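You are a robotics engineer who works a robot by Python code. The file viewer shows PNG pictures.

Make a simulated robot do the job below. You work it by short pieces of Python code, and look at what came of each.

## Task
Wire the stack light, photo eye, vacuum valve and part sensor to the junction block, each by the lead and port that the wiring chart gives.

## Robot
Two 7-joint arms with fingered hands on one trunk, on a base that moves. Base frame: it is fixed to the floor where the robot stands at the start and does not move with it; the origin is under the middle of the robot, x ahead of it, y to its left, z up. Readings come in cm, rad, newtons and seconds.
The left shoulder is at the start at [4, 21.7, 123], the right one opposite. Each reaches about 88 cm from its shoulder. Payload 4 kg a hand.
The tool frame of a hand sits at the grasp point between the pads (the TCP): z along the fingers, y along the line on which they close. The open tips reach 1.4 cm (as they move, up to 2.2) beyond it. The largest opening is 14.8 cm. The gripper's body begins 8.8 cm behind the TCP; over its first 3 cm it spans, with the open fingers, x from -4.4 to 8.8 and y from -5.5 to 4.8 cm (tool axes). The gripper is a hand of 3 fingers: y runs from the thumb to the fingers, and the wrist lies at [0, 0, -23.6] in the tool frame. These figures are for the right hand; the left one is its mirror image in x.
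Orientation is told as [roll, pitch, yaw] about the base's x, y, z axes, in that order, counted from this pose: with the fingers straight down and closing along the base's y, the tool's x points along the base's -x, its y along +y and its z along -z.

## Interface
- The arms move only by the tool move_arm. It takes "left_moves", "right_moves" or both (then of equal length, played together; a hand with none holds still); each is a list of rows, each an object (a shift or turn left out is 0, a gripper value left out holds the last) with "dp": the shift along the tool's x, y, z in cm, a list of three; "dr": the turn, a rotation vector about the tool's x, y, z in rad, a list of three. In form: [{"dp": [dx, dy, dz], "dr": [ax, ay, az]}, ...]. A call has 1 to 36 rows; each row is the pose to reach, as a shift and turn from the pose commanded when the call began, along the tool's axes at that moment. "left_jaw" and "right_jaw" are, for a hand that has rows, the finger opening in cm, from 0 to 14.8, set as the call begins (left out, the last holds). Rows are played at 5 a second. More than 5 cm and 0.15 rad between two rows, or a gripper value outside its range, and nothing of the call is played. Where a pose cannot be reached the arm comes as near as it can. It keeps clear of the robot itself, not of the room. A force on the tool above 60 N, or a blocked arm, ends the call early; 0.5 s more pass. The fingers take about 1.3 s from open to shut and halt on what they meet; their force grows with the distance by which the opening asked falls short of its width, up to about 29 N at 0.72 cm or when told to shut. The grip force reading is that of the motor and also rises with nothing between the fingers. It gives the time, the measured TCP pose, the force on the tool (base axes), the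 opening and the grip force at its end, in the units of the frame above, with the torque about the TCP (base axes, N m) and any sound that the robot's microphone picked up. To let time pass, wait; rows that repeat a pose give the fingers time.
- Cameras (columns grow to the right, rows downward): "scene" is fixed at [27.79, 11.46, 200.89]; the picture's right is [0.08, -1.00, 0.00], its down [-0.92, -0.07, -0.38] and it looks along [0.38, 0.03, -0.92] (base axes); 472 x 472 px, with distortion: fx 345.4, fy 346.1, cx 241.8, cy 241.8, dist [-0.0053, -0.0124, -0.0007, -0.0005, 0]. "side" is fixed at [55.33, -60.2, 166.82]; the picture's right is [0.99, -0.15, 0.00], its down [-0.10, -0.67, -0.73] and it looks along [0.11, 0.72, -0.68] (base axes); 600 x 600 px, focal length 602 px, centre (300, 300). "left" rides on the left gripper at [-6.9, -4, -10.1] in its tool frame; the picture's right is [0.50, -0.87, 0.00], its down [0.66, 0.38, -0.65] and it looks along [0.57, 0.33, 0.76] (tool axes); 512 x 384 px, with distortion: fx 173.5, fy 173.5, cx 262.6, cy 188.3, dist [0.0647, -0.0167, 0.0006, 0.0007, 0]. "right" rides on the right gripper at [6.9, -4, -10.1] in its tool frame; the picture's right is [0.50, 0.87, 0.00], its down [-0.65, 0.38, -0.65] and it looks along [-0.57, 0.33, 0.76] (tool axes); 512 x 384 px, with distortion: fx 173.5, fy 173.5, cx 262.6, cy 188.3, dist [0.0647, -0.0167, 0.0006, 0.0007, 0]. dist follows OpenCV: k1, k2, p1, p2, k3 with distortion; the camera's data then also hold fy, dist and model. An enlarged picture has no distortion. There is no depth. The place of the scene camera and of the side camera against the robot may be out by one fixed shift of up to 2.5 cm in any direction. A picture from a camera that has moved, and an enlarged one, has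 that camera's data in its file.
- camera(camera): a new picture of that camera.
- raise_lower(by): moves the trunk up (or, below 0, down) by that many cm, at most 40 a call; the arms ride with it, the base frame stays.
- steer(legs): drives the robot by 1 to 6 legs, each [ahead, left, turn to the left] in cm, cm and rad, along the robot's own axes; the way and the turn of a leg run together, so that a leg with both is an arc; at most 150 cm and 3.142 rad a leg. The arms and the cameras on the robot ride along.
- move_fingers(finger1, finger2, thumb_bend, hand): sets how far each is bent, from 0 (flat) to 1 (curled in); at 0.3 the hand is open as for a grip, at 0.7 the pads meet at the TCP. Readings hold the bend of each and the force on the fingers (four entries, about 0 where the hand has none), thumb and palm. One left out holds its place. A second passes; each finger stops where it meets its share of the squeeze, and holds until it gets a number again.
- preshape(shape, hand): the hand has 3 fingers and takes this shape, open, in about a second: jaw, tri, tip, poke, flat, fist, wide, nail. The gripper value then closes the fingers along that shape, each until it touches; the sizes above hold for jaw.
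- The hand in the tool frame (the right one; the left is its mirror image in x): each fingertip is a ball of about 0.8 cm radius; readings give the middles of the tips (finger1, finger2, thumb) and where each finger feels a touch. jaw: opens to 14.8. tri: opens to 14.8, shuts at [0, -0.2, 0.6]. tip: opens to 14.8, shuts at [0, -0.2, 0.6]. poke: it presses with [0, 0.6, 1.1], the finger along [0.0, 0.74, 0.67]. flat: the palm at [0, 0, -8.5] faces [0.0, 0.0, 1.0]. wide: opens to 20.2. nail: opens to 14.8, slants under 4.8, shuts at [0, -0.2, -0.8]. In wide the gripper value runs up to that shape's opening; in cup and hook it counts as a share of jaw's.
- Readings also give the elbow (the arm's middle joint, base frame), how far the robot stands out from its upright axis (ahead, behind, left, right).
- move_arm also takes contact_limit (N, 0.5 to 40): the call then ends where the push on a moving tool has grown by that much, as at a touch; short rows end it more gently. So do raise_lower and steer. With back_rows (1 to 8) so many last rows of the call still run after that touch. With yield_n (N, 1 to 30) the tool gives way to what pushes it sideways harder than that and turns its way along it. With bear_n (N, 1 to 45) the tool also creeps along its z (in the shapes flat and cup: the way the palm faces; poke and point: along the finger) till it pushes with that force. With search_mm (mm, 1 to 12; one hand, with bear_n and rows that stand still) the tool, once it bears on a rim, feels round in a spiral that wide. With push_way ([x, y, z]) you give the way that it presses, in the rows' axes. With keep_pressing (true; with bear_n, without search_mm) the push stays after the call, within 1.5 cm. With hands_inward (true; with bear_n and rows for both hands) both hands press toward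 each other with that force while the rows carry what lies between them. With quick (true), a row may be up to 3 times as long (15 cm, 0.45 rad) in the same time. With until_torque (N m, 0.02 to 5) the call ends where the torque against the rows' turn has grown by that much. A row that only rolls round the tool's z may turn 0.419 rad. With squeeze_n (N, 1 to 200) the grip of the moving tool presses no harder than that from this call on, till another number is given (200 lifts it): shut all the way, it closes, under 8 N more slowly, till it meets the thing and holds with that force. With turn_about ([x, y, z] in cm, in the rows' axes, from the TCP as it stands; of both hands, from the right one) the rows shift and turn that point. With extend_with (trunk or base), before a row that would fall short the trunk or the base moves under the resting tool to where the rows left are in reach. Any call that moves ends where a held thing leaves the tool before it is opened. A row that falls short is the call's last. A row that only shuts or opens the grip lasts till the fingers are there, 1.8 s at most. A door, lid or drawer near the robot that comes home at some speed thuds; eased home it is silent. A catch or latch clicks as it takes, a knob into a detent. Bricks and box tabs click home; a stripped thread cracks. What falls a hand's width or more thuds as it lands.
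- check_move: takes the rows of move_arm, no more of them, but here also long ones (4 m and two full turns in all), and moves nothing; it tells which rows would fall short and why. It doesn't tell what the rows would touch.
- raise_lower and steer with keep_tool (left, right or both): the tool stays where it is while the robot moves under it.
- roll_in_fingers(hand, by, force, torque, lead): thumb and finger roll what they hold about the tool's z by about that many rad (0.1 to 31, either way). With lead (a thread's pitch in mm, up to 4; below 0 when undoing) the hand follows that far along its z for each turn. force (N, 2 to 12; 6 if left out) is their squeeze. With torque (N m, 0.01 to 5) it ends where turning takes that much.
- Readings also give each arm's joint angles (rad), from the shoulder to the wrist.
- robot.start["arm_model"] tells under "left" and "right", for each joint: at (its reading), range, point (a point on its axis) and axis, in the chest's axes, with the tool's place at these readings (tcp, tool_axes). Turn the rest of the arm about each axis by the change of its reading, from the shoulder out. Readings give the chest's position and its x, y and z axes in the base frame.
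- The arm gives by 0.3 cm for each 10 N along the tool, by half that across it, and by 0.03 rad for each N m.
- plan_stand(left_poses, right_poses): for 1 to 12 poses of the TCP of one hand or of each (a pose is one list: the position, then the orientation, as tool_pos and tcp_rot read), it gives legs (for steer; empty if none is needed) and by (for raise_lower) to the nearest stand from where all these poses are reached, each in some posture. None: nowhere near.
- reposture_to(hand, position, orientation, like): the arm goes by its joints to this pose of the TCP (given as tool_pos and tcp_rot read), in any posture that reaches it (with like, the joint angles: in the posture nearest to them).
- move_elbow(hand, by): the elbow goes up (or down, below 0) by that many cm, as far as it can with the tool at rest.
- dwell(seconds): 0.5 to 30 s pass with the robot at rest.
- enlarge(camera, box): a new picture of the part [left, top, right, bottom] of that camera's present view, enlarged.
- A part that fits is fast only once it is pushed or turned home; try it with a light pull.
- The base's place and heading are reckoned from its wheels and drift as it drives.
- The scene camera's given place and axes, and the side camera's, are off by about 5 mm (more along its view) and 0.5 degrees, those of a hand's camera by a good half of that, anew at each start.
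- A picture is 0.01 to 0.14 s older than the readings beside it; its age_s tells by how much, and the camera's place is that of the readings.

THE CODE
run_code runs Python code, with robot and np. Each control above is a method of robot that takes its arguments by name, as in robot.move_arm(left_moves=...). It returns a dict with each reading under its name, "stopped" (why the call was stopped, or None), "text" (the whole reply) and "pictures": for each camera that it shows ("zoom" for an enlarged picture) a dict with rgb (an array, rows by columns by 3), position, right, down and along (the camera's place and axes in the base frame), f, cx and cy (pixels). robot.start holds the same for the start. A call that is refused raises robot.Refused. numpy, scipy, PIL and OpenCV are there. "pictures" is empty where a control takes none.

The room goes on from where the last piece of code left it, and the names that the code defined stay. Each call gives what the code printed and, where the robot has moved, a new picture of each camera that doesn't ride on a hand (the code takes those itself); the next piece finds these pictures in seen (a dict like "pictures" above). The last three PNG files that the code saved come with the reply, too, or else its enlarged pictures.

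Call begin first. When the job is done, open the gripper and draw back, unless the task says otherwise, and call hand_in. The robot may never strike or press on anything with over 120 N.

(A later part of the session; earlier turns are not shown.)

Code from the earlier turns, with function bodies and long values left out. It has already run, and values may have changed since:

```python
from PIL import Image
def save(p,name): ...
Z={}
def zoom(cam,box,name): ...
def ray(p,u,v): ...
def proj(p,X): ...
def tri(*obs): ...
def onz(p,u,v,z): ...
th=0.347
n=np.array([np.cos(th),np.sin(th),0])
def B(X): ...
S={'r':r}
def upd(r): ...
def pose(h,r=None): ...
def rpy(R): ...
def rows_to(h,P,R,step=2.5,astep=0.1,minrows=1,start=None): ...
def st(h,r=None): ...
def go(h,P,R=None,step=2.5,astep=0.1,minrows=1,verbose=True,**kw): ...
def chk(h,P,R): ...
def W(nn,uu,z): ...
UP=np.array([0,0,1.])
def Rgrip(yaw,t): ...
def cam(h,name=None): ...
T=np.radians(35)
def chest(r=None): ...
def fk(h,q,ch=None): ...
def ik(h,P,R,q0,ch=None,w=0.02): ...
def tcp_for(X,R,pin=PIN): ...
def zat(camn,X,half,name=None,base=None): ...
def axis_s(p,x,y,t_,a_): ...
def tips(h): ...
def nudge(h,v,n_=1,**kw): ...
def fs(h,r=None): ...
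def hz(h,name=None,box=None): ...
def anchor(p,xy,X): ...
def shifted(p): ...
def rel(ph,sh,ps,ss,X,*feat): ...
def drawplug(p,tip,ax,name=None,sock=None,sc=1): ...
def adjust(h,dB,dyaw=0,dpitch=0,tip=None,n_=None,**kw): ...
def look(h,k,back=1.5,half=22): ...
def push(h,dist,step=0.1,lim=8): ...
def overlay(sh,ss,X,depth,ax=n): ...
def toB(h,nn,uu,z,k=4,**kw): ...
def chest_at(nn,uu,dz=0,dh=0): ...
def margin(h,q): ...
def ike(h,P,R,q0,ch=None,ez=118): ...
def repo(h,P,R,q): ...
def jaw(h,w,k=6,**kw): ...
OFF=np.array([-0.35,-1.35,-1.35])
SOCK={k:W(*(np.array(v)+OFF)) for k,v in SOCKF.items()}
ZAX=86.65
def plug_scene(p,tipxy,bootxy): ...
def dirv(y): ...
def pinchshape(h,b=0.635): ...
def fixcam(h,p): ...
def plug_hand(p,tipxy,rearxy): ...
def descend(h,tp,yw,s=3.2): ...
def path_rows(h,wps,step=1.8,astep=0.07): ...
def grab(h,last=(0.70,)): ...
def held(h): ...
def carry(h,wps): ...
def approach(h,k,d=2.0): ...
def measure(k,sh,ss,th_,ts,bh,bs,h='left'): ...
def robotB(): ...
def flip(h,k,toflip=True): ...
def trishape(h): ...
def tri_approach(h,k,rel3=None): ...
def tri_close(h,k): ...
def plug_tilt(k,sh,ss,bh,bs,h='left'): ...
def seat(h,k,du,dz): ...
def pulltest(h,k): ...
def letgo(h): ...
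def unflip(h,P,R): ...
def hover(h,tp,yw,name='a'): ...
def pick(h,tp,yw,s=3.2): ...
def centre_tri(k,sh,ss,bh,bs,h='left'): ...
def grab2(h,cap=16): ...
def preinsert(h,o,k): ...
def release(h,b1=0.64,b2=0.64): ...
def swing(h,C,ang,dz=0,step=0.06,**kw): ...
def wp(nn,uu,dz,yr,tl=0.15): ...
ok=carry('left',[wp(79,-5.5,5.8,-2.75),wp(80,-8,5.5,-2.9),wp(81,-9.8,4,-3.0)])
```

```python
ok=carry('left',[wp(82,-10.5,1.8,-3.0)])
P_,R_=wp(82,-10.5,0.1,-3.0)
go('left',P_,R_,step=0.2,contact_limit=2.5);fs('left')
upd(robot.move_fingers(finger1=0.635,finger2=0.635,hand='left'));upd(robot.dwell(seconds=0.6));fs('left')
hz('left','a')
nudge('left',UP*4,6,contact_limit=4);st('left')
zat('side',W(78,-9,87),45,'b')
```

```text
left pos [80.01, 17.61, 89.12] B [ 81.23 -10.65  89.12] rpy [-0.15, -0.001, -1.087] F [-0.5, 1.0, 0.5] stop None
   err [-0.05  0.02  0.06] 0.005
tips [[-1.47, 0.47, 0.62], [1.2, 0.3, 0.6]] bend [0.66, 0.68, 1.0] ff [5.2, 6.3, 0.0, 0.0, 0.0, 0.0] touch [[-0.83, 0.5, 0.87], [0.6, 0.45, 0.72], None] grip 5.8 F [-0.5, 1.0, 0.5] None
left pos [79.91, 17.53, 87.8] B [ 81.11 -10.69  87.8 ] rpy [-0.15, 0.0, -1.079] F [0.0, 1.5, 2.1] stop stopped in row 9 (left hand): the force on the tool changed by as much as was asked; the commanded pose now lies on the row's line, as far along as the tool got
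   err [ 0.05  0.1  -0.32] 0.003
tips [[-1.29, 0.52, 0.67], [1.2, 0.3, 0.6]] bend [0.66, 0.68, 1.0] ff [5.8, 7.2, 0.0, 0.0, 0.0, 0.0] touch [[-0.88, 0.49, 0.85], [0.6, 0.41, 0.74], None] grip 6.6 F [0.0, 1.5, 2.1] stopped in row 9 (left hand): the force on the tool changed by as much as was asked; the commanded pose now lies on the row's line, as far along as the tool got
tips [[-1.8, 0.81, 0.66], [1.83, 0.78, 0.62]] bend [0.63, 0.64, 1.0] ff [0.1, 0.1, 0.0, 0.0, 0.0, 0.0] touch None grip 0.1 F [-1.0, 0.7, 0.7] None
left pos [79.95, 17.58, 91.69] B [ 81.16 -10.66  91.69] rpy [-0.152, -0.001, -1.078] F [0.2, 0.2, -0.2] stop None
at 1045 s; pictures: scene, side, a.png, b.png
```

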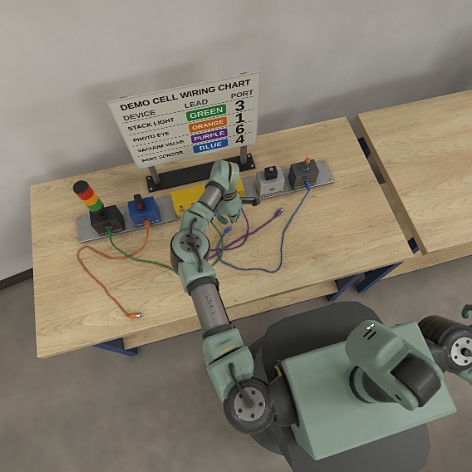

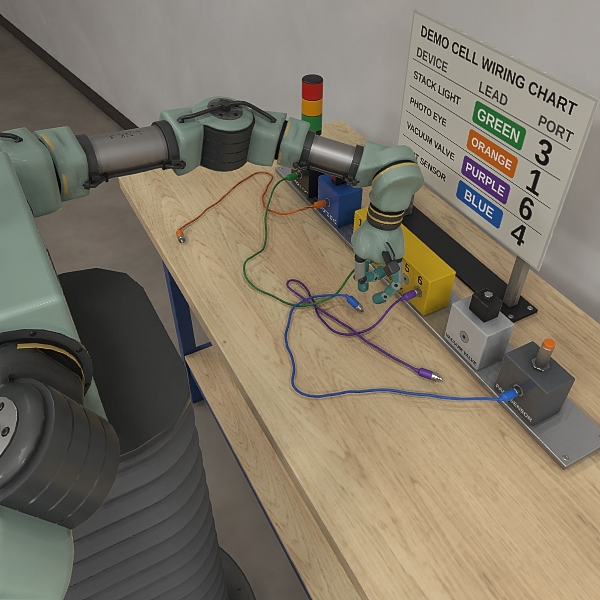

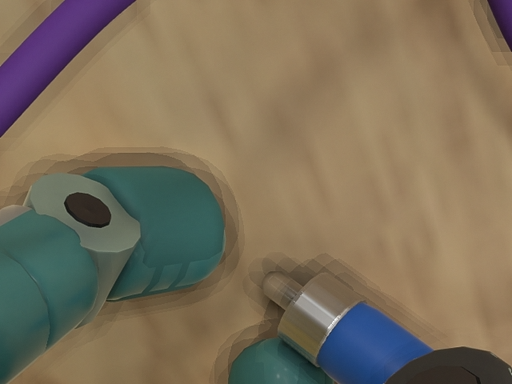

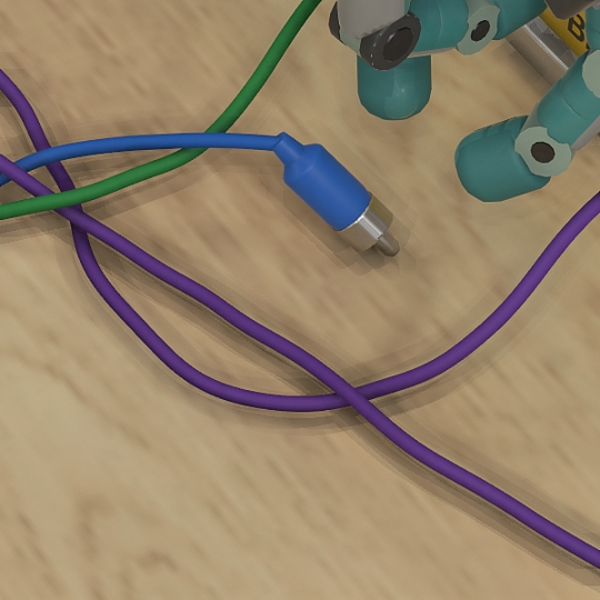

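```python
nudge('left',UP*6-n*3,6,contact_limit=4)
Rg=Rgrip(th-1.3,T)
go('left',tcp_for(W(79.5,-5,ZAX+9),Rg),Rg)
print(S['r']['left_joint angles'],B(np.array(S['r']['left_elbow'])))
Z['a']=fixcam('left',zat('left',W(80,-9.5,87),40,'a'))
zat('side',W(80,-9.5,87)-W(*OFF),25,'b')
zat('scene',W(79,-9.5,87)-W(*OFF),25,'c')
```

```text
left pos [76.61, 21.95, 96.67] B [79.51 -5.41 96.67] rpy [-0.607, 0.006, 0.618] F [0.0, -0.1, -0.3] stop None
   err [ 0.09  0.05 -0.  ] 0.007
[1.22, 0.75, -1.257, 1.464, -1.82, 1.337, -1.093] [ 52.2   22.55 115.87]
at 1052 s; pictures: scene, side, a.png, b.png, c.png
```

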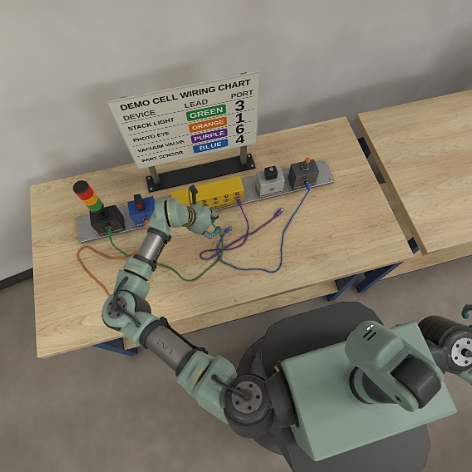

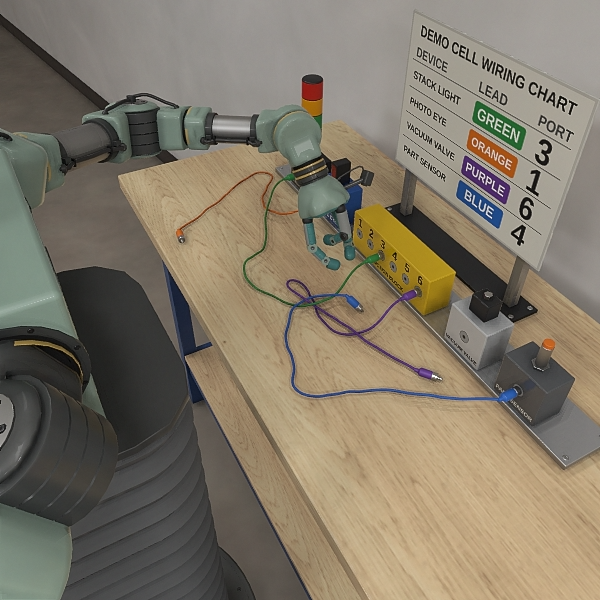

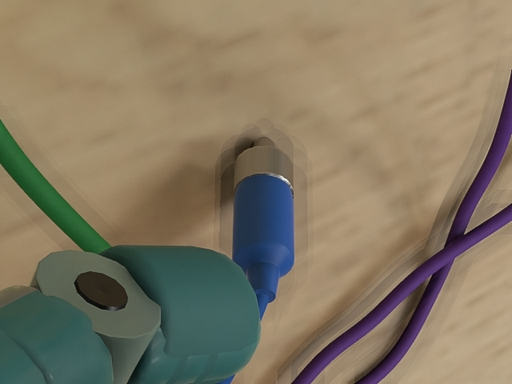

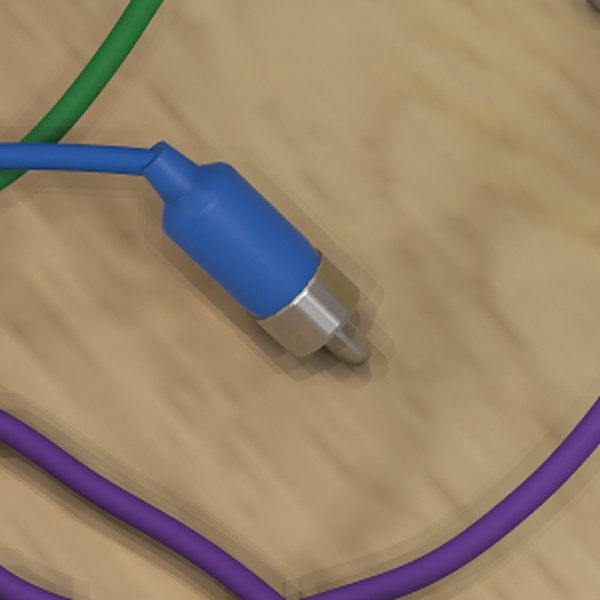

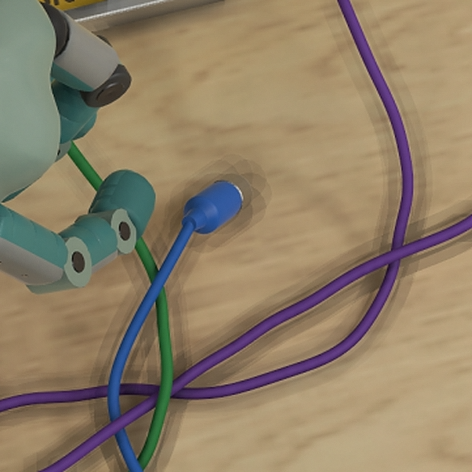

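```python
print(OFF)
def shifted(p):
    q=dict(p);q['position']=np.array(p['position'])+W(*OFF);return q
for nm,a_,b_ in (('tip',(262,143),(358,356)),('boot',(263,295),(157,153)),('band',(264,186),(290,284))):
    print(nm,tri([(Z['a'],*a_),(shifted(Z['b']),*b_)]) if False else '')
```

```text
[-0.35 -1.35 -1.35]
tip 
boot 
band
at 1052 s; pictures: none, as the robot has not moved
```

```python
pts={}
for nm,a_,b_ in (('tip',(262,143),(358,356)),('boot',(263,295),(157,153))):
    X,e=tri((Z['a'],*a_),(shifted(Z['b']),*b_));pts[nm]=X;print(nm,B(X),e)
X,e=tri((shifted(Z['c']),189,221),(shifted(Z['b']),157,153));print('boot fixed',B(X),e)
d=B(pts['tip']-pts['boot']);print(np.linalg.norm(d),np.arctan2(d[1],d[0]),np.arcsin(d[2]/np.linalg.norm(d)))
print(B(onz(Z['a'],262,143,86.1)),B(onz(shifted(Z['b']),358,356,86.1)))
```

```text
tip [ 81.02 -10.19  85.93] [0.22, 0.22]
boot [78.62 -7.58 89.2 ] [0.16, 0.16]
boot fixed [78.74 -7.58 89.39] [0.31, 0.31]
4.816929970861173 -0.8271967499522253 -0.744777786130272
[ 81.24 -10.24  86.1 ] [ 80.72 -10.22  86.1 ]
at 1052 s; pictures: none, as the robot has not moved
```

```python
ax=pts['tip']-pts['boot'];ax/=np.linalg.norm(ax)
tipX=pts['tip']+UP*0.12
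Gp=tipX-3.05*ax;print(B(Gp))
pin2=np.array([0,0.5,0.68])
for name,q0 in (('unfl',np.array([1.5,0.9,-1.3,2.0,-1.7,1.5,-0.7])),('flip',np.array([1.5,0.6,-1.5,2.2,1.4,-2.0,-1.7]))):
    q=q0.copy()
    for yr,tl,G_ in ((-0.8,-0.1,Gp),(-0.4,0.3,W(81,-8,91)),(0,T,SOCK['p4']-5*n)):
        R=Rgrip(th+yr,tl);q,e,el=ike('left',tcp_for(G_,R),R,q,ez=122);print(name,tl,yr,q.round(2),round(e,2),B(el))
```

```text
[79.5  -8.54 88.12]
unfl -0.1 -0.8 [ 1.51  0.22 -1.95  1.01 -1.87  1.56 -0.49] 0.0 [ 60.88   5.02 121.44]
unfl 0.3 -0.4 [ 1.51  0.51 -1.81  1.49 -2.13  1.24  0.31] 0.0 [ 57.9   14.98 122.  ]
unfl 0.6108652381980153 0 [ 1.53  0.51 -1.93  1.63 -2.62  1.19  1.12] 0.0 [ 57.86  15.1  122.29]
flip -0.1 -0.8 [ 1.47  0.24 -1.85  1.01  2.14 -1.63 -2.68] 0.0 [ 60.69   5.4  120.28]
flip 0.3 -0.4 [ 1.5   0.51 -1.79  1.49  1.69 -1.25 -2.14] 0.0 [ 57.83  15.05 121.61]
flip 0.6108652381980153 0 [ 1.5   0.52 -1.89  1.63  1.17 -1.22 -1.39] 0.0 [ 57.69  15.33 121.53]
at 1052 s; pictures: none, as the robot has not moved
```

```python
go('left',W(72,-6,110),Rgrip(th-0.6,0.3))
R_=Rgrip(th-0.4,0.3);P_=W(72,-6,110)
q,e,el=ike('left',P_,R_,np.array([1.5,0.6,-1.5,2.0,1.7,-1.8,-2.0]),ez=124);print(q,e,B(el))
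repo('left',P_,R_,q)
Rp=Rgrip(th-0.8,-0.1)
go('left',tcp_for(Gp+UP*10,Rp,pin2),Rp)
go('left',tcp_for(Gp+UP*3.5,Rp,pin2),Rp,step=1,contact_limit=3)
print(S['r']['left_joint angles'],B(np.array(S['r']['left_elbow'])))
Z['a']=fixcam('left',zat('left',Gp,40,'a'))
zat('side',Gp-W(*OFF),25,'b')
```

```text
left pos [69.91, 18.92, 109.74] B [ 72.18  -5.98 109.74] rpy [-0.301, -0.005, 1.317] F [0.7, -0.1, 0.0] stop None
   err [-0.16 -0.08  0.26] 0.005
[ 1.52  0.7  -1.24  1.96  2.11 -2.04 -1.64] 0.0007233862752995553 [ 54.59  21.08 124.4 ]
left pos [69.72, 18.74, 109.91] B [ 71.94  -6.09 109.91] rpy [-0.297, 0.003, 1.516] F [-0.1, 1.3, 0.6] stop None
[1.548, 0.707, -1.255, 1.967, 2.128, -2.032, -1.642] [ 54.58  21.37 124.94]
left pos [78.09, 19.0, 98.81] B [79.9  -8.69 98.81] rpy [0.106, -0.005, 1.121] F [0.3, 0.0, -0.2] stop None
   err [ 0.09 -0.24 -0.06] 0.008
left pos [78.46, 18.73, 92.44] B [80.15 -9.07 92.44] rpy [0.098, 0.003, 1.121] F [0.9, -0.1, 0.5] stop None
   err [-0.28  0.03 -0.19] 0.005
[1.271, 0.272, -1.248, 1.115, 1.965, -2.175, -2.403] [ 59.51   6.78 114.94]
at 1066 s; pictures: scene, side, a.png, b.png
```

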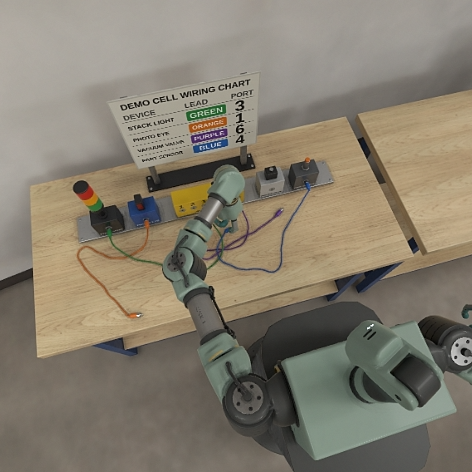

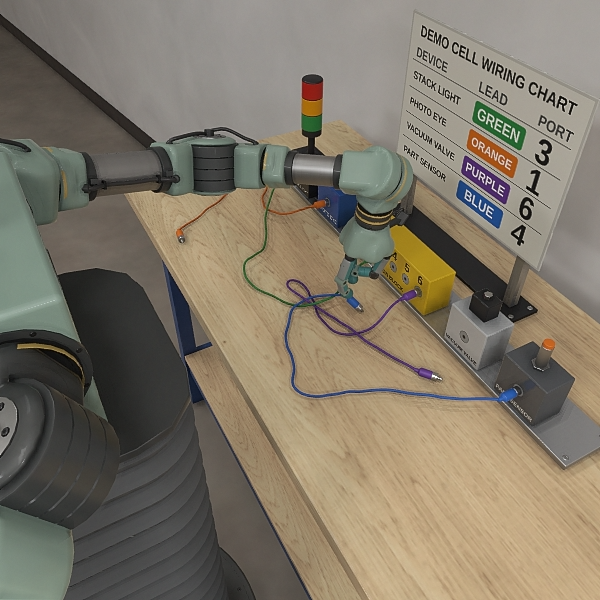

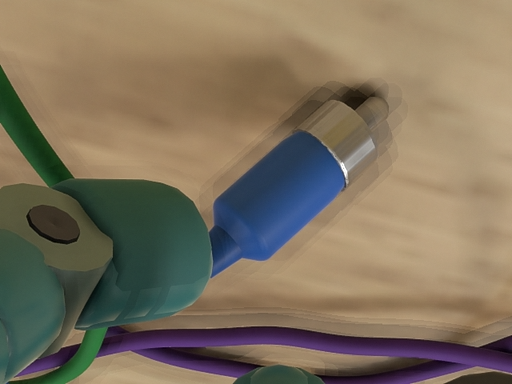

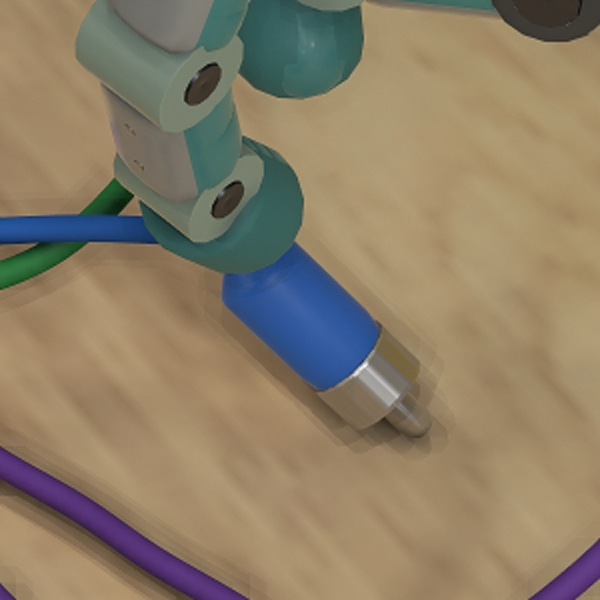

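```python
tipX=onz(Z['a'],379,104,86.1);print(B(tipX))
out,A,Bc=rel(Z['a'],(379,104),Z['b'],(418,424),tipX,((244,233),(259,276)))
ax=-out[0]/np.linalg.norm(out[0]);d=B(ax);print(np.linalg.norm(out[0]),np.arctan2(d[1],d[0]),np.arcsin(d[2]))
i1=drawplug(A,tipX,ax,sc=1.5);i2=drawplug(Bc,tipX,ax,sc=0.96)
Image.fromarray(np.hstack([i1,i2])).save('d.png')
Gp=tipX-3.0*ax;print(B(Gp))
```

```text
[ 81.12 -10.08  86.1 ]
hand cam shift [-0. -0. -0.]
rel [-1.97  1.96  2.51] [0.06, 0.06]
3.7466585679509556 -0.7818558161586326 -0.735720431285981
[79.54 -8.51 88.11]
at 1066 s; pictures: d.png
```

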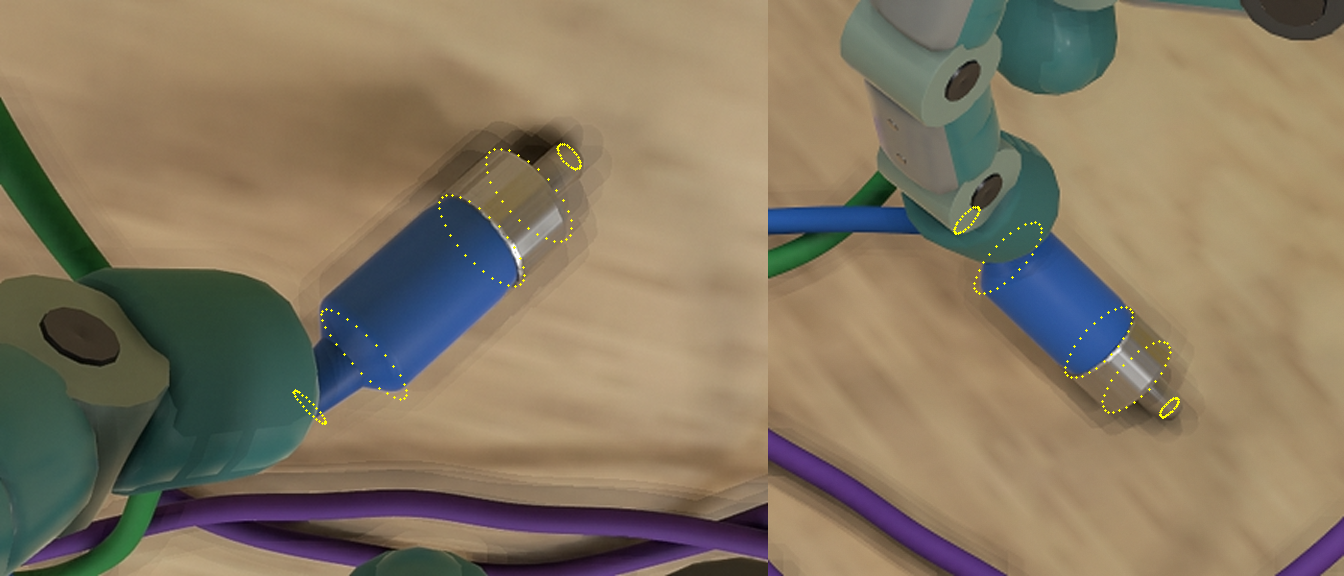

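```python
Rp=Rgrip(th-0.78,-0.12)
Pg=tcp_for(Gp,Rp,pin2)
go('left',Pg+UP*2.2,Rp,step=0.6,contact_limit=3)
e=Pg+UP*2.2-pose('left')[0];nudge('left',0.7*e)
nudge('left',-UP*2.2,8,contact_limit=3);st('left');print(Pg-pose('left')[0]);fs('left')
Z['a']=fixcam('left',hz('left','a'))
zat('side',Gp-W(*OFF),25,'b')
```

```text
left pos [78.2, 18.69, 90.76] B [79.9  -9.02 90.76] rpy [0.115, -0.002, 1.132] F [0.1, -0.6, 1.0] stop None
   err [0.02 0.11 0.17] 0.008
left pos [78.18, 18.67, 88.74] B [79.87 -9.03 88.74] rpy [0.116, -0.003, 1.132] F [0.7, 0.2, 0.1] stop None
[ 0.04  0.13 -0.01]
tips [[-1.73, 1.01, 0.68], [1.8, 1.01, 0.59]] bend [0.63, 0.63, 1.0] ff [0.0, 0.0, 0.1, 0.1, 0.0, 0.1] touch None grip 0.0 F [0.7, 0.2, 0.1] None
at 1070 s; pictures: scene, side, a.png, b.png
```

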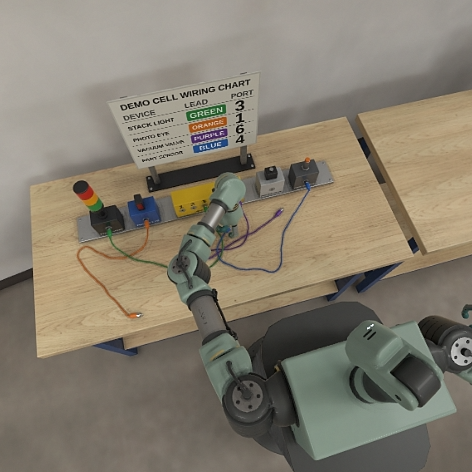

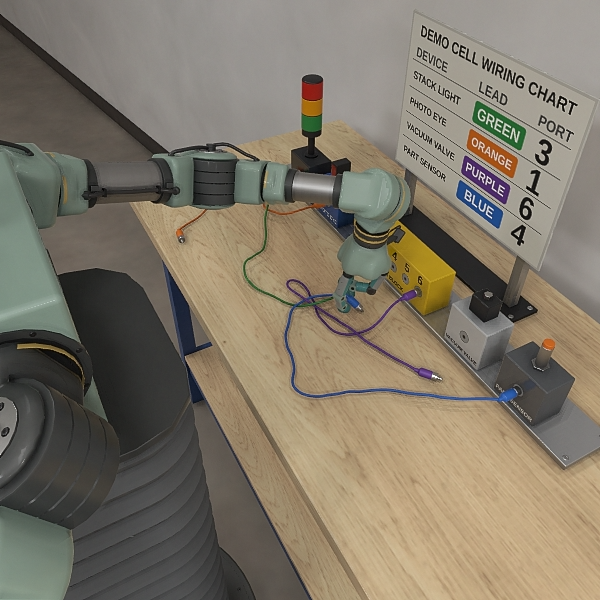

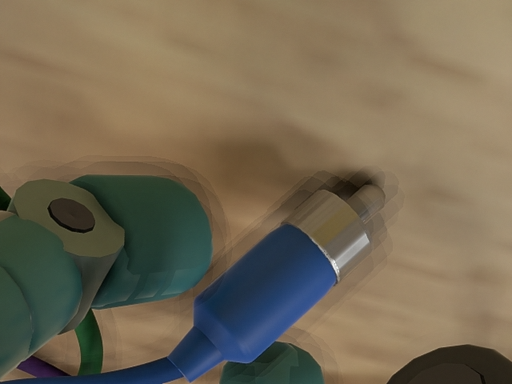

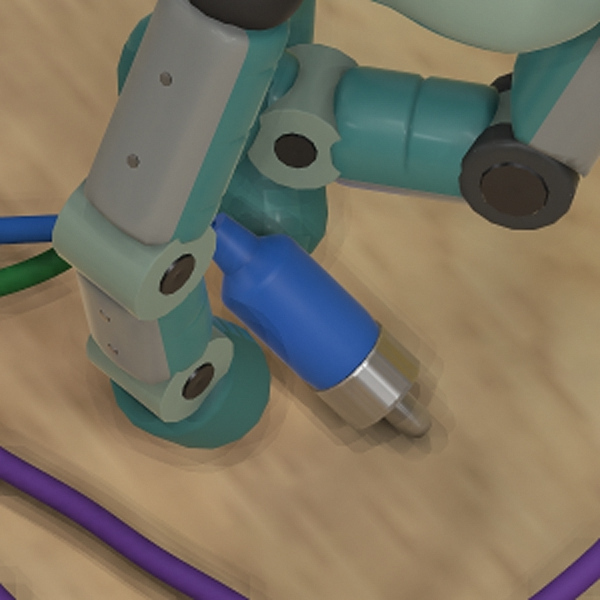

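```python
h='left'
nudge(h,[0.03,0.08,0],1,squeeze_n=9)
for b_ in (0.652,0.67,0.70):
    upd(robot.move_fingers(finger1=b_,finger2=b_,hand=h));upd(robot.dwell(seconds=0.8));fs(h)
nudge(h,[0,0,0],1,squeeze_n=16)
for b_ in (0.71,0.72):
    upd(robot.move_fingers(finger1=b_,finger2=b_,hand=h));upd(robot.dwell(seconds=1));fs(h)
    if min(S['r'][h+'_finger forces'][:2])>5.3: break
upd(robot.dwell(seconds=1.5));fs(h);st(h)
Z['a']=fixcam('left',hz('left','a'))
zat('side',Gp-W(*OFF),25,'b')
```

```text
tips [[-1.39, 0.89, 0.61], [1.5, 0.91, 0.55]] bend [0.65, 0.65, 1.0] ff [0.2, 0.0, 0.1, 0.0, 0.0, 0.0] touch None grip 0.3 F [-0.4, 0.1, 1.0] None
tips [[-1.45, 0.69, 0.64], [1.25, 0.64, 0.58]] bend [0.66, 0.66, 1.0] ff [4.6, 4.7, 0.0, 0.0, 0.0, 0.0] touch [[-0.84, 0.69, 0.52], [0.7, 0.55, 0.55], None] grip 4.8 F [0.6, -0.5, -0.1] None
tips [[-1.51, 0.8, 0.65], [1.44, 0.67, 0.7]] bend [0.65, 0.66, 0.99] ff [0.7, 0.7, 0.1, 0.1, 0.0, 0.0] touch [[-0.76, 0.72, 0.41], [0.66, 0.53, 0.48], None] grip 0.7 F [-0.3, 0.1, 0.0] None
tips [[-1.36, 0.75, 0.74], [1.28, 0.64, 0.76]] bend [0.65, 0.66, 1.0] ff [2.5, 2.5, 0.0, 0.0, 0.0, 0.0] touch [[-0.82, 0.61, 0.66], [0.64, 0.5, 0.77], None] grip 2.2 F [0.1, 0.1, -0.2] None
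tips [[-1.41, 0.54, 0.7], [1.23, 0.47, 0.65]] bend [0.66, 0.67, 1.0] ff [5.9, 6.2, 0.0, 0.1, 0.0, 0.1] touch [[-0.8, 0.45, 0.52], [0.57, 0.33, 0.59], None] grip 6.6 F [-0.4, 0.1, -0.6] None
tips [[-1.41, 0.54, 0.7], [1.23, 0.47, 0.65]] bend [0.66, 0.67, 1.0] ff [5.9, 6.2, 0.0, 0.1, 0.1, 0.0] touch [[-0.88, 0.46, 0.6], [0.6, 0.34, 0.61], None] grip 6.1 F [0.0, 0.4, 1.3] None
left pos [78.16, 18.89, 88.62] B [79.93 -8.82 88.62] rpy [0.116, -0.002, 1.134] F [0.1, 0.07, 0.12] stop None
at 1081 s; pictures: scene, side, a.png, b.png
```

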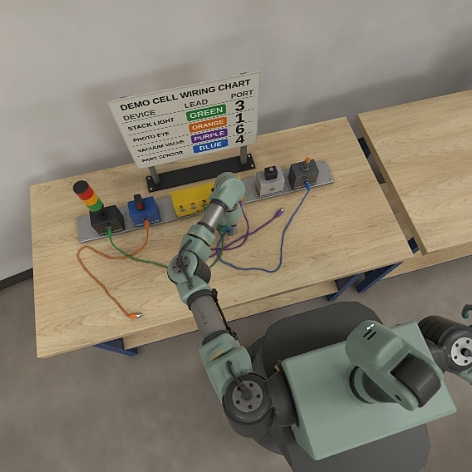

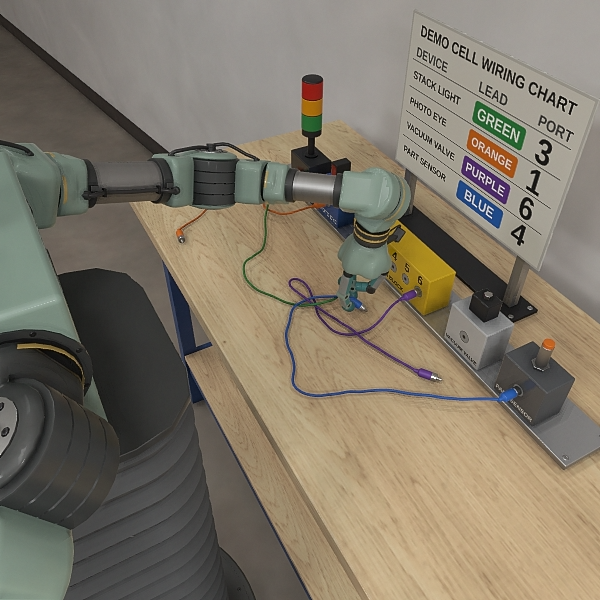

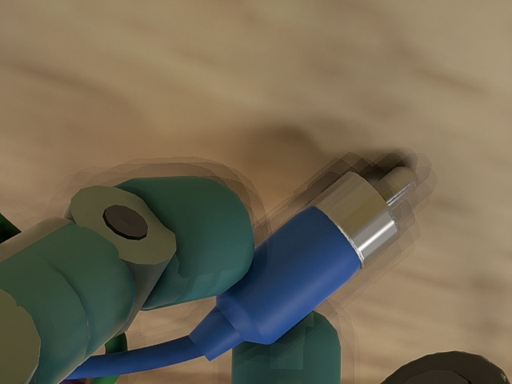

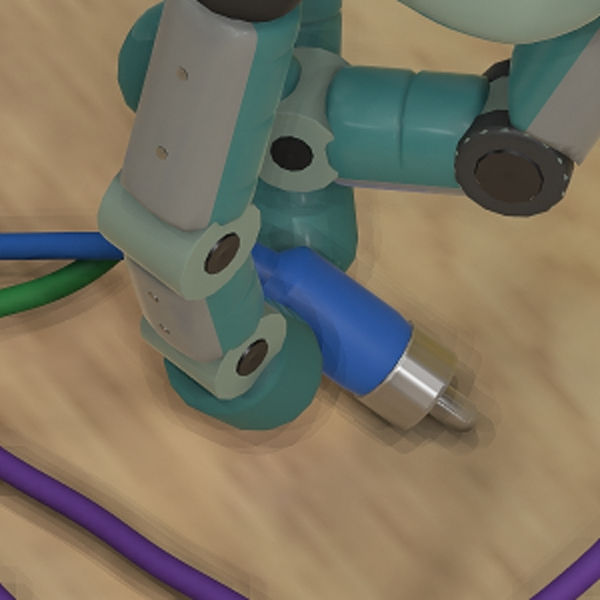

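```python
def wq(nn,uu,zz,yr,tl):
    R=Rgrip(th+yr,tl);return (tcp_for(W(nn,uu,zz),R,pin2),R)
ok=carry('left',[wq(79.8,-8.8,90.5,-0.7,0.0),wq(80,-8.8,92.5,-0.35,0.3),wq(81,-8,93,0,T)])
if ok: approach('left','p4')
```

```text
left pos [78.41, 18.56, 91.33] B [80.05 -9.21 91.33] rpy [-0.001, 0.002, 1.217] F [0.4, 0.0, -0.1] stop None
   err [ 0.1   0.13 -0.15] 0.002
tips [[-1.41, 0.54, 0.7], [1.23, 0.47, 0.65]] bend [0.66, 0.67, 1.0] ff [6.0, 6.2, 0.1, 0.1, 0.0, 0.0] touch [[-0.9, 0.35, 0.57], [0.66, 0.32, 0.58], None] grip 5.9 F [0.4, 0.0, -0.1] None
left pos [78.61, 19.14, 93.31] B [80.43 -8.73 93.31] rpy [-0.296, 0.0, 1.566] F [0.1, 0.5, 0.6] stop None
   err [-0.11 -0.21 -0.01] 0.004
tips [[-1.41, 0.54, 0.7], [1.23, 0.47, 0.65]] bend [0.66, 0.67, 1.0] ff [5.9, 6.2, 0.0, 0.1, 0.0, 0.0] touch [[-0.83, 0.45, 0.63], [0.56, 0.3, 0.66], None] grip 5.8 F [0.1, 0.5, 0.6] None
left pos [78.88, 20.01, 93.78] B [80.98 -8.01 93.78] rpy [-0.619, -0.001, 1.92] F [-0.3, -0.4, -0.5] stop None
   err [0.03 0.02 0.06] 0.008
tips [[-1.41, 0.54, 0.7], [1.23, 0.47, 0.65]] bend [0.66, 0.67, 1.0] ff [5.9, 6.0, 0.0, 0.1, 0.0, 0.1] touch [[-0.82, 0.39, 0.61], [0.52, 0.3, 0.62], None] grip 6.0 F [-0.3, -0.4, -0.5] None
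left pos [79.62, 21.33, 93.44] B [82.13 -7.02 93.44] rpy [-0.568, 0.003, 1.919] F [0.1, 0.1, 0.0] stop None
   err [-0.1   0.04 -0.04] 0.004
tips [[-1.41, 0.54, 0.7], [1.23, 0.47, 0.65]] bend [0.66, 0.67, 1.0] ff [5.8, 6.1, 0.0, 0.1, 0.1, 0.0] touch [[-0.8, 0.41, 0.63], [0.56, 0.34, 0.55], None] grip 6.2 F [0.1, 0.1, 0.0] None
left pos [81.74, 22.1, 92.36] B [84.38 -7.02 92.36] rpy [-0.569, -0.002, 1.919] F [-0.6, -0.3, -0.2] stop None
   err [0.13 0.12 0.04] 0.003
tips [[-1.41, 0.54, 0.7], [1.23, 0.47, 0.65]] bend [0.66, 0.67, 1.0] ff [5.9, 6.0, 0.0, 0.1, 0.0, 0.0] touch [[-0.79, 0.46, 0.56], [0.55, 0.38, 0.65], None] grip 5.9 F [-0.6, -0.3, -0.2] None
[1.047, 0.504, -1.15, 1.653, 1.168, -1.716, -1.616]
at 1090 s; pictures: scene, side, a.png, b.png
```

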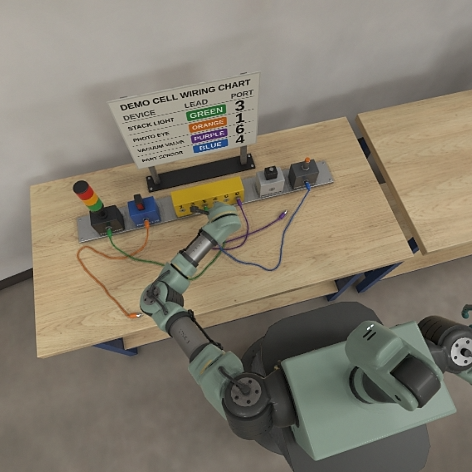

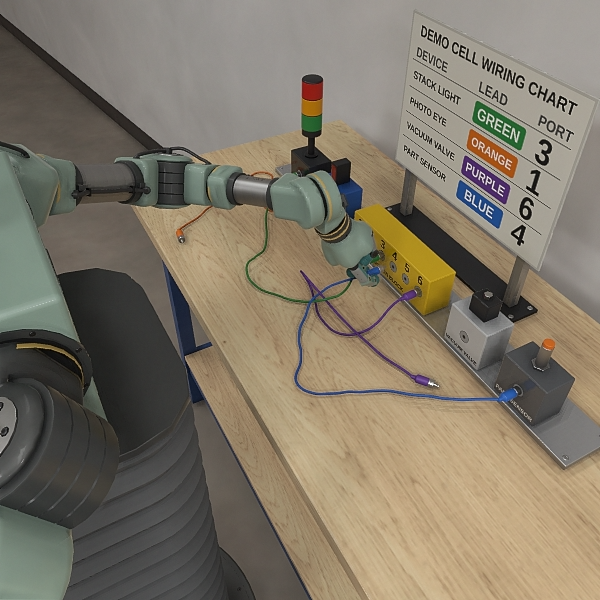

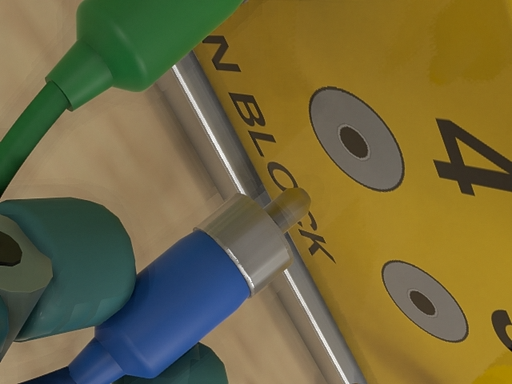

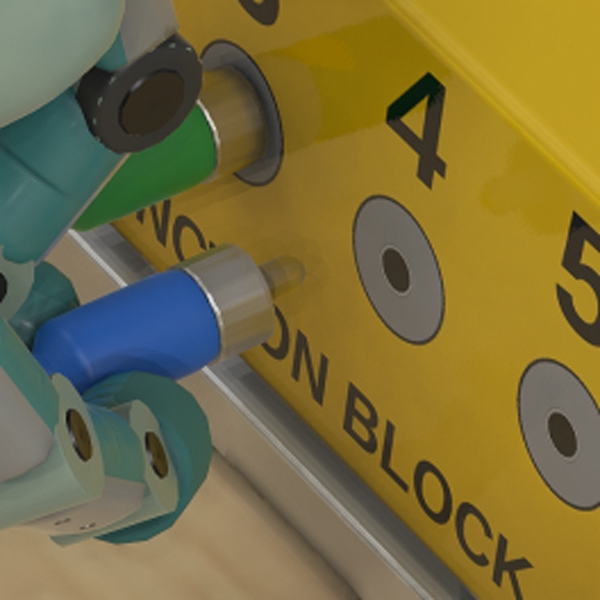

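```python
o,ya,pi_=measure('p4',(353,141),(396,270),(303,197),(302,267),(223,261),(193,316))
```

```text
hand cam shift [0.13 0.02 0.07]
rel [-1.58  0.17  0.53] [0.04, 0.04]
rel [-3.35  0.19  0.35] [0.01, 0.01]
len 1.77 yaw -0.014 pitch 0.104
at 1090 s; pictures: d.png
```

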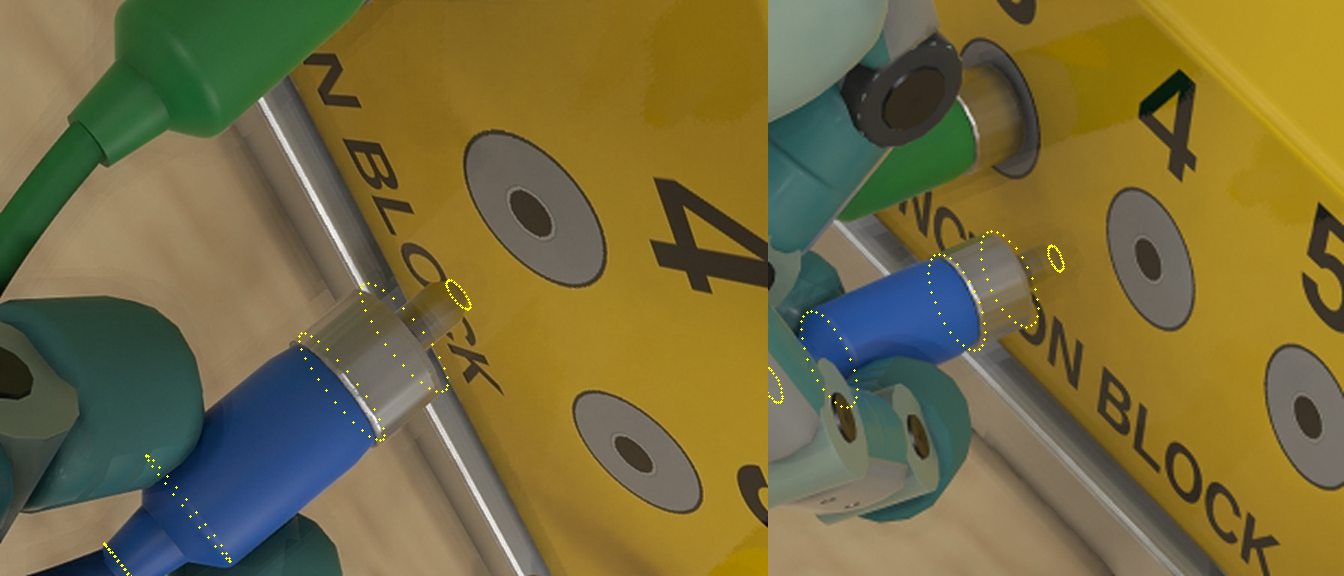

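```python
adjust('left',(-1-o[0],-o[1],-o[2]),-0.8*ya,-0.8*(pi_+0.02));fs('left');look('left','p4');
```

```text
tips [[-1.41, 0.54, 0.7], [1.23, 0.47, 0.65]] bend [0.66, 0.67, 1.0] ff [6.0, 6.0, 0.0, 0.0, 0.0, 0.1] touch [[-0.79, 0.38, 0.61], [0.47, 0.32, 0.63], None] grip 6.0 F [-0.3, -0.2, 0.2] None
at 1091 s; pictures: scene, side, a.png, b.png
```

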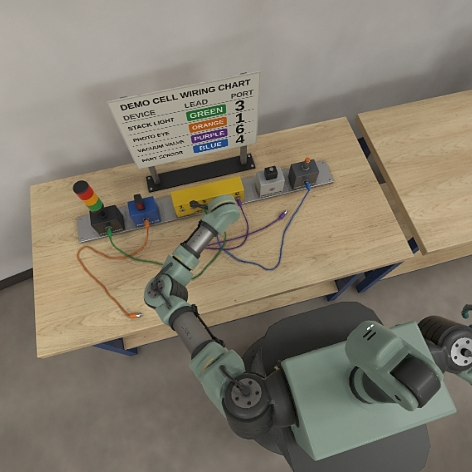

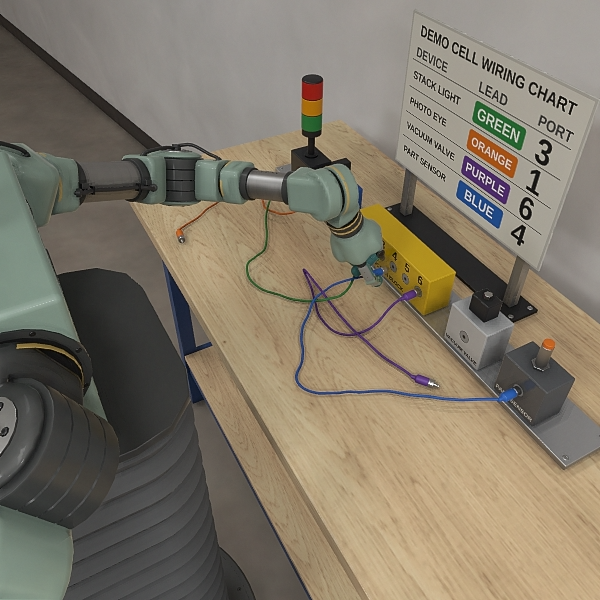

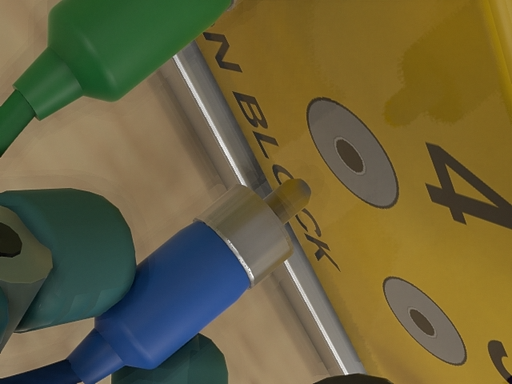

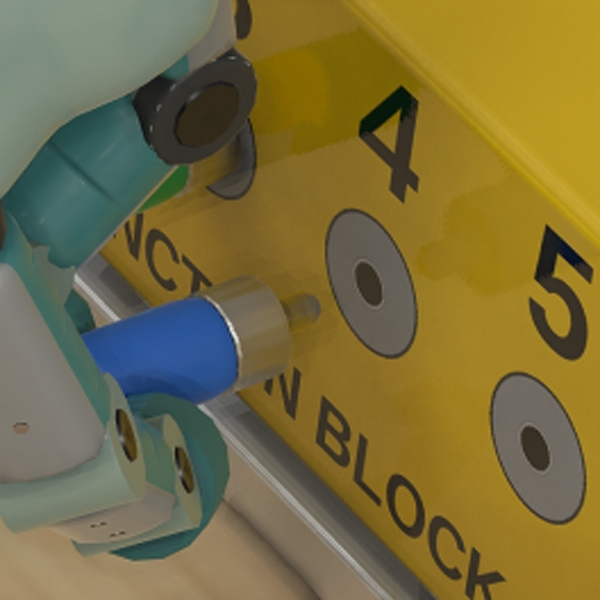

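```python
o,ya,pi_=measure('p4',(349,156),(368,284),(303,188),(317,304),(223,253),(209,343))
if abs(ya)<0.07 and abs(pi_)<0.07: preinsert('left',o,'p4')
```

```text
hand cam shift [ 0.    0.01 -0.01]
rel [-0.9   0.02 -0.06] [0.05, 0.05]
rel [-2.68  0.03 -0.04] [0.02, 0.02]
len 1.78 yaw -0.008 pitch -0.007
push 0.35 TCP [86.04 -7.21 92.2 ] F [-0.29  0.09 -0.57] ff [5.9, 5.9] tips [[-1.41, 0.54, 0.7], [1.23, 0.47, 0.65]]  []
push 0.35 TCP [86.14 -7.12 92.12] F [-2.01  0.4  -0.23] ff [6.0, 6.1] tips [[-1.41, 0.54, 0.7], [1.09, 0.49, 0.76]]  []
push 0.25 TCP [86.51 -7.2  92.1 ] F [-4.32  0.12 -0.19] ff [6.2, 6.1] tips [[-1.37, 0.63, 0.82], [1.12, 0.55, 0.68]]  []
push 0.25 TCP [86.54 -7.18 92.25] F [-5.31  0.54 -0.55] ff [6.2, 5.9] tips [[-1.33, 0.64, 0.75], [1.01, 0.72, 0.7]]  []
push 0.25 TCP [86.73 -7.2  92.45] F [-6.3   0.1  -0.41] ff [6.4, 6.2] tips [[-1.41, 0.79, 0.83], [1.17, 0.72, 0.78]]  []
at 1100 s; pictures: scene, side, d.png, a.png, b.png
```

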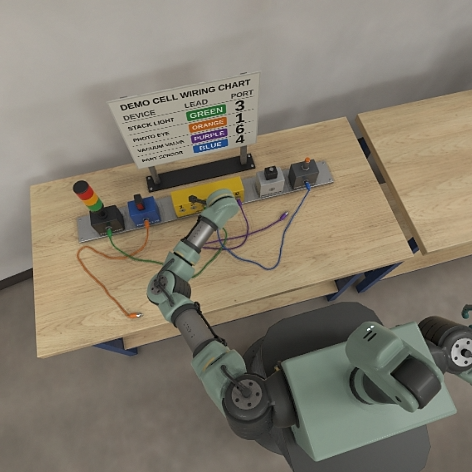

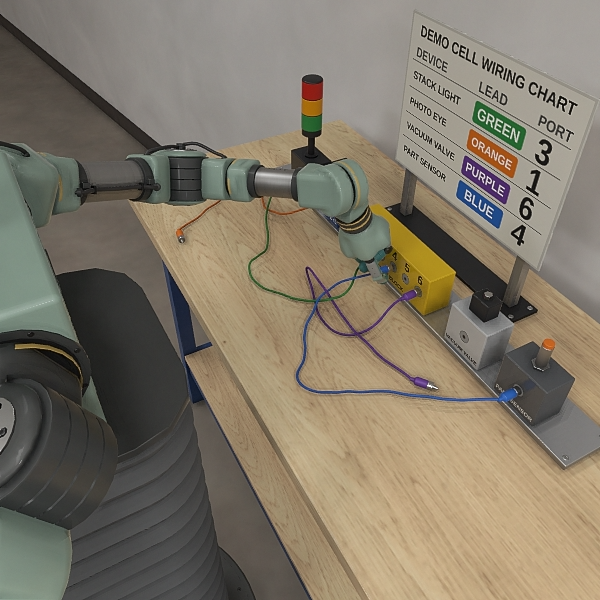

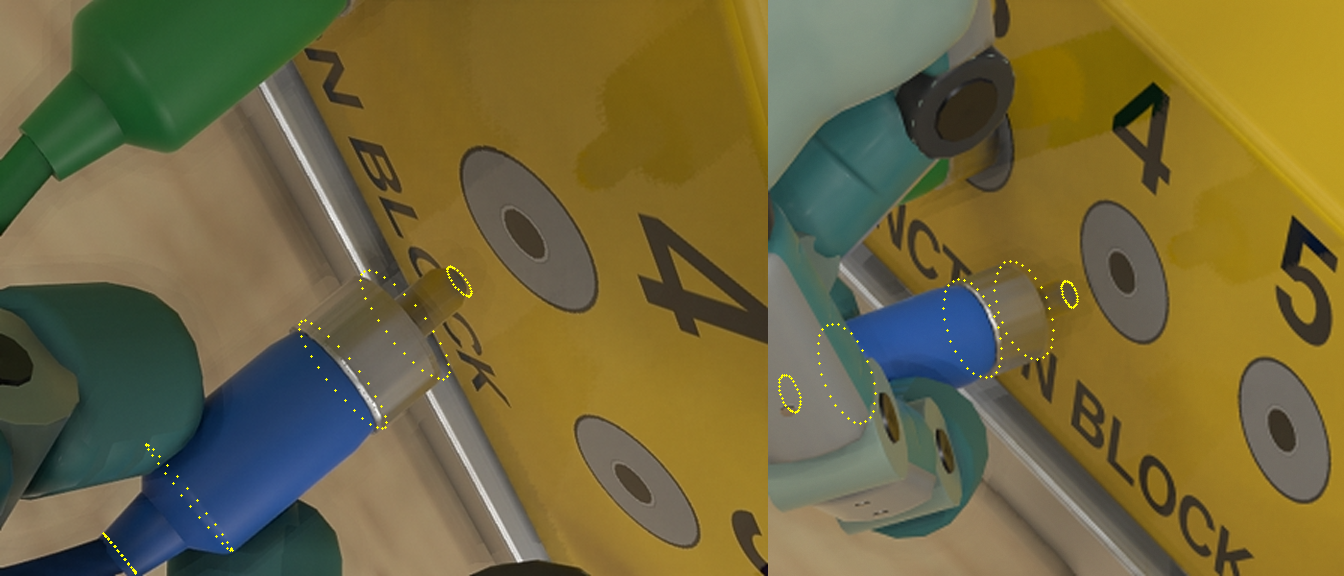

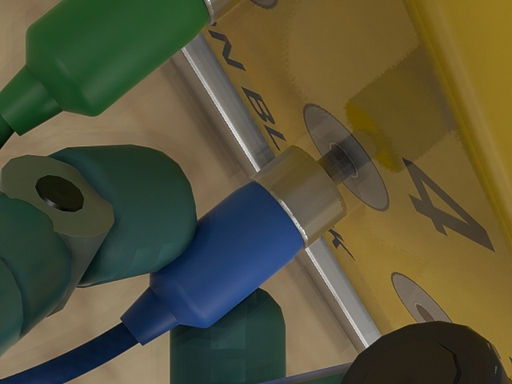

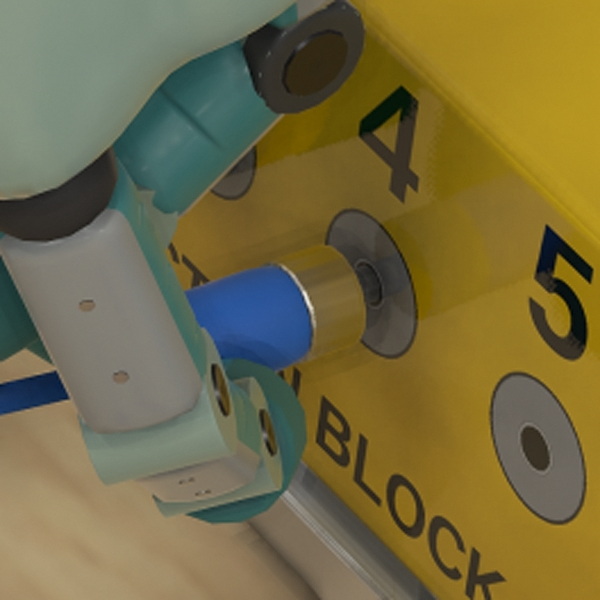

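```python
push('left',0.15,lim=5)
release('left',0.64,0.64)
zat('side',SOCK['p4']-2*n-W(*OFF),22,'b')
```

```text
push 0.15 TCP [86.98 -7.16 92.35] F [-6.5   0.26 -0.39] ff [6.2, 5.9] tips [[-1.41, 0.79, 0.83], [1.12, 0.7, 0.83]]  []
push 0.15 TCP [87.11 -7.21 92.22] F [-6.53  0.55 -0.69] ff [6.0, 5.7] tips [[-1.41, 0.79, 0.83], [1.12, 0.7, 0.83]]  []
left pos [84.22, 22.81, 92.13] B [86.96 -7.19 92.13] rpy [-0.471, -0.004, 1.926] F [-2.53, -1.0, -0.33] stop None
tips [[-1.64, 0.91, 0.59], [1.65, 0.96, 0.6]] bend [0.64, 0.64, 1.0] ff [0.1, 0.0, 0.0, 0.1, 0.0, 0.0] touch None grip 0.0 F [-0.1, 0.2, 0.4] None
left pos [83.23, 22.46, 96.16] B [85.91 -7.18 96.16] rpy [-0.471, -0.006, 1.925] F [-0.6, 0.0, 0.3] stop None
at 1107 s; pictures: scene, side, b.png
```

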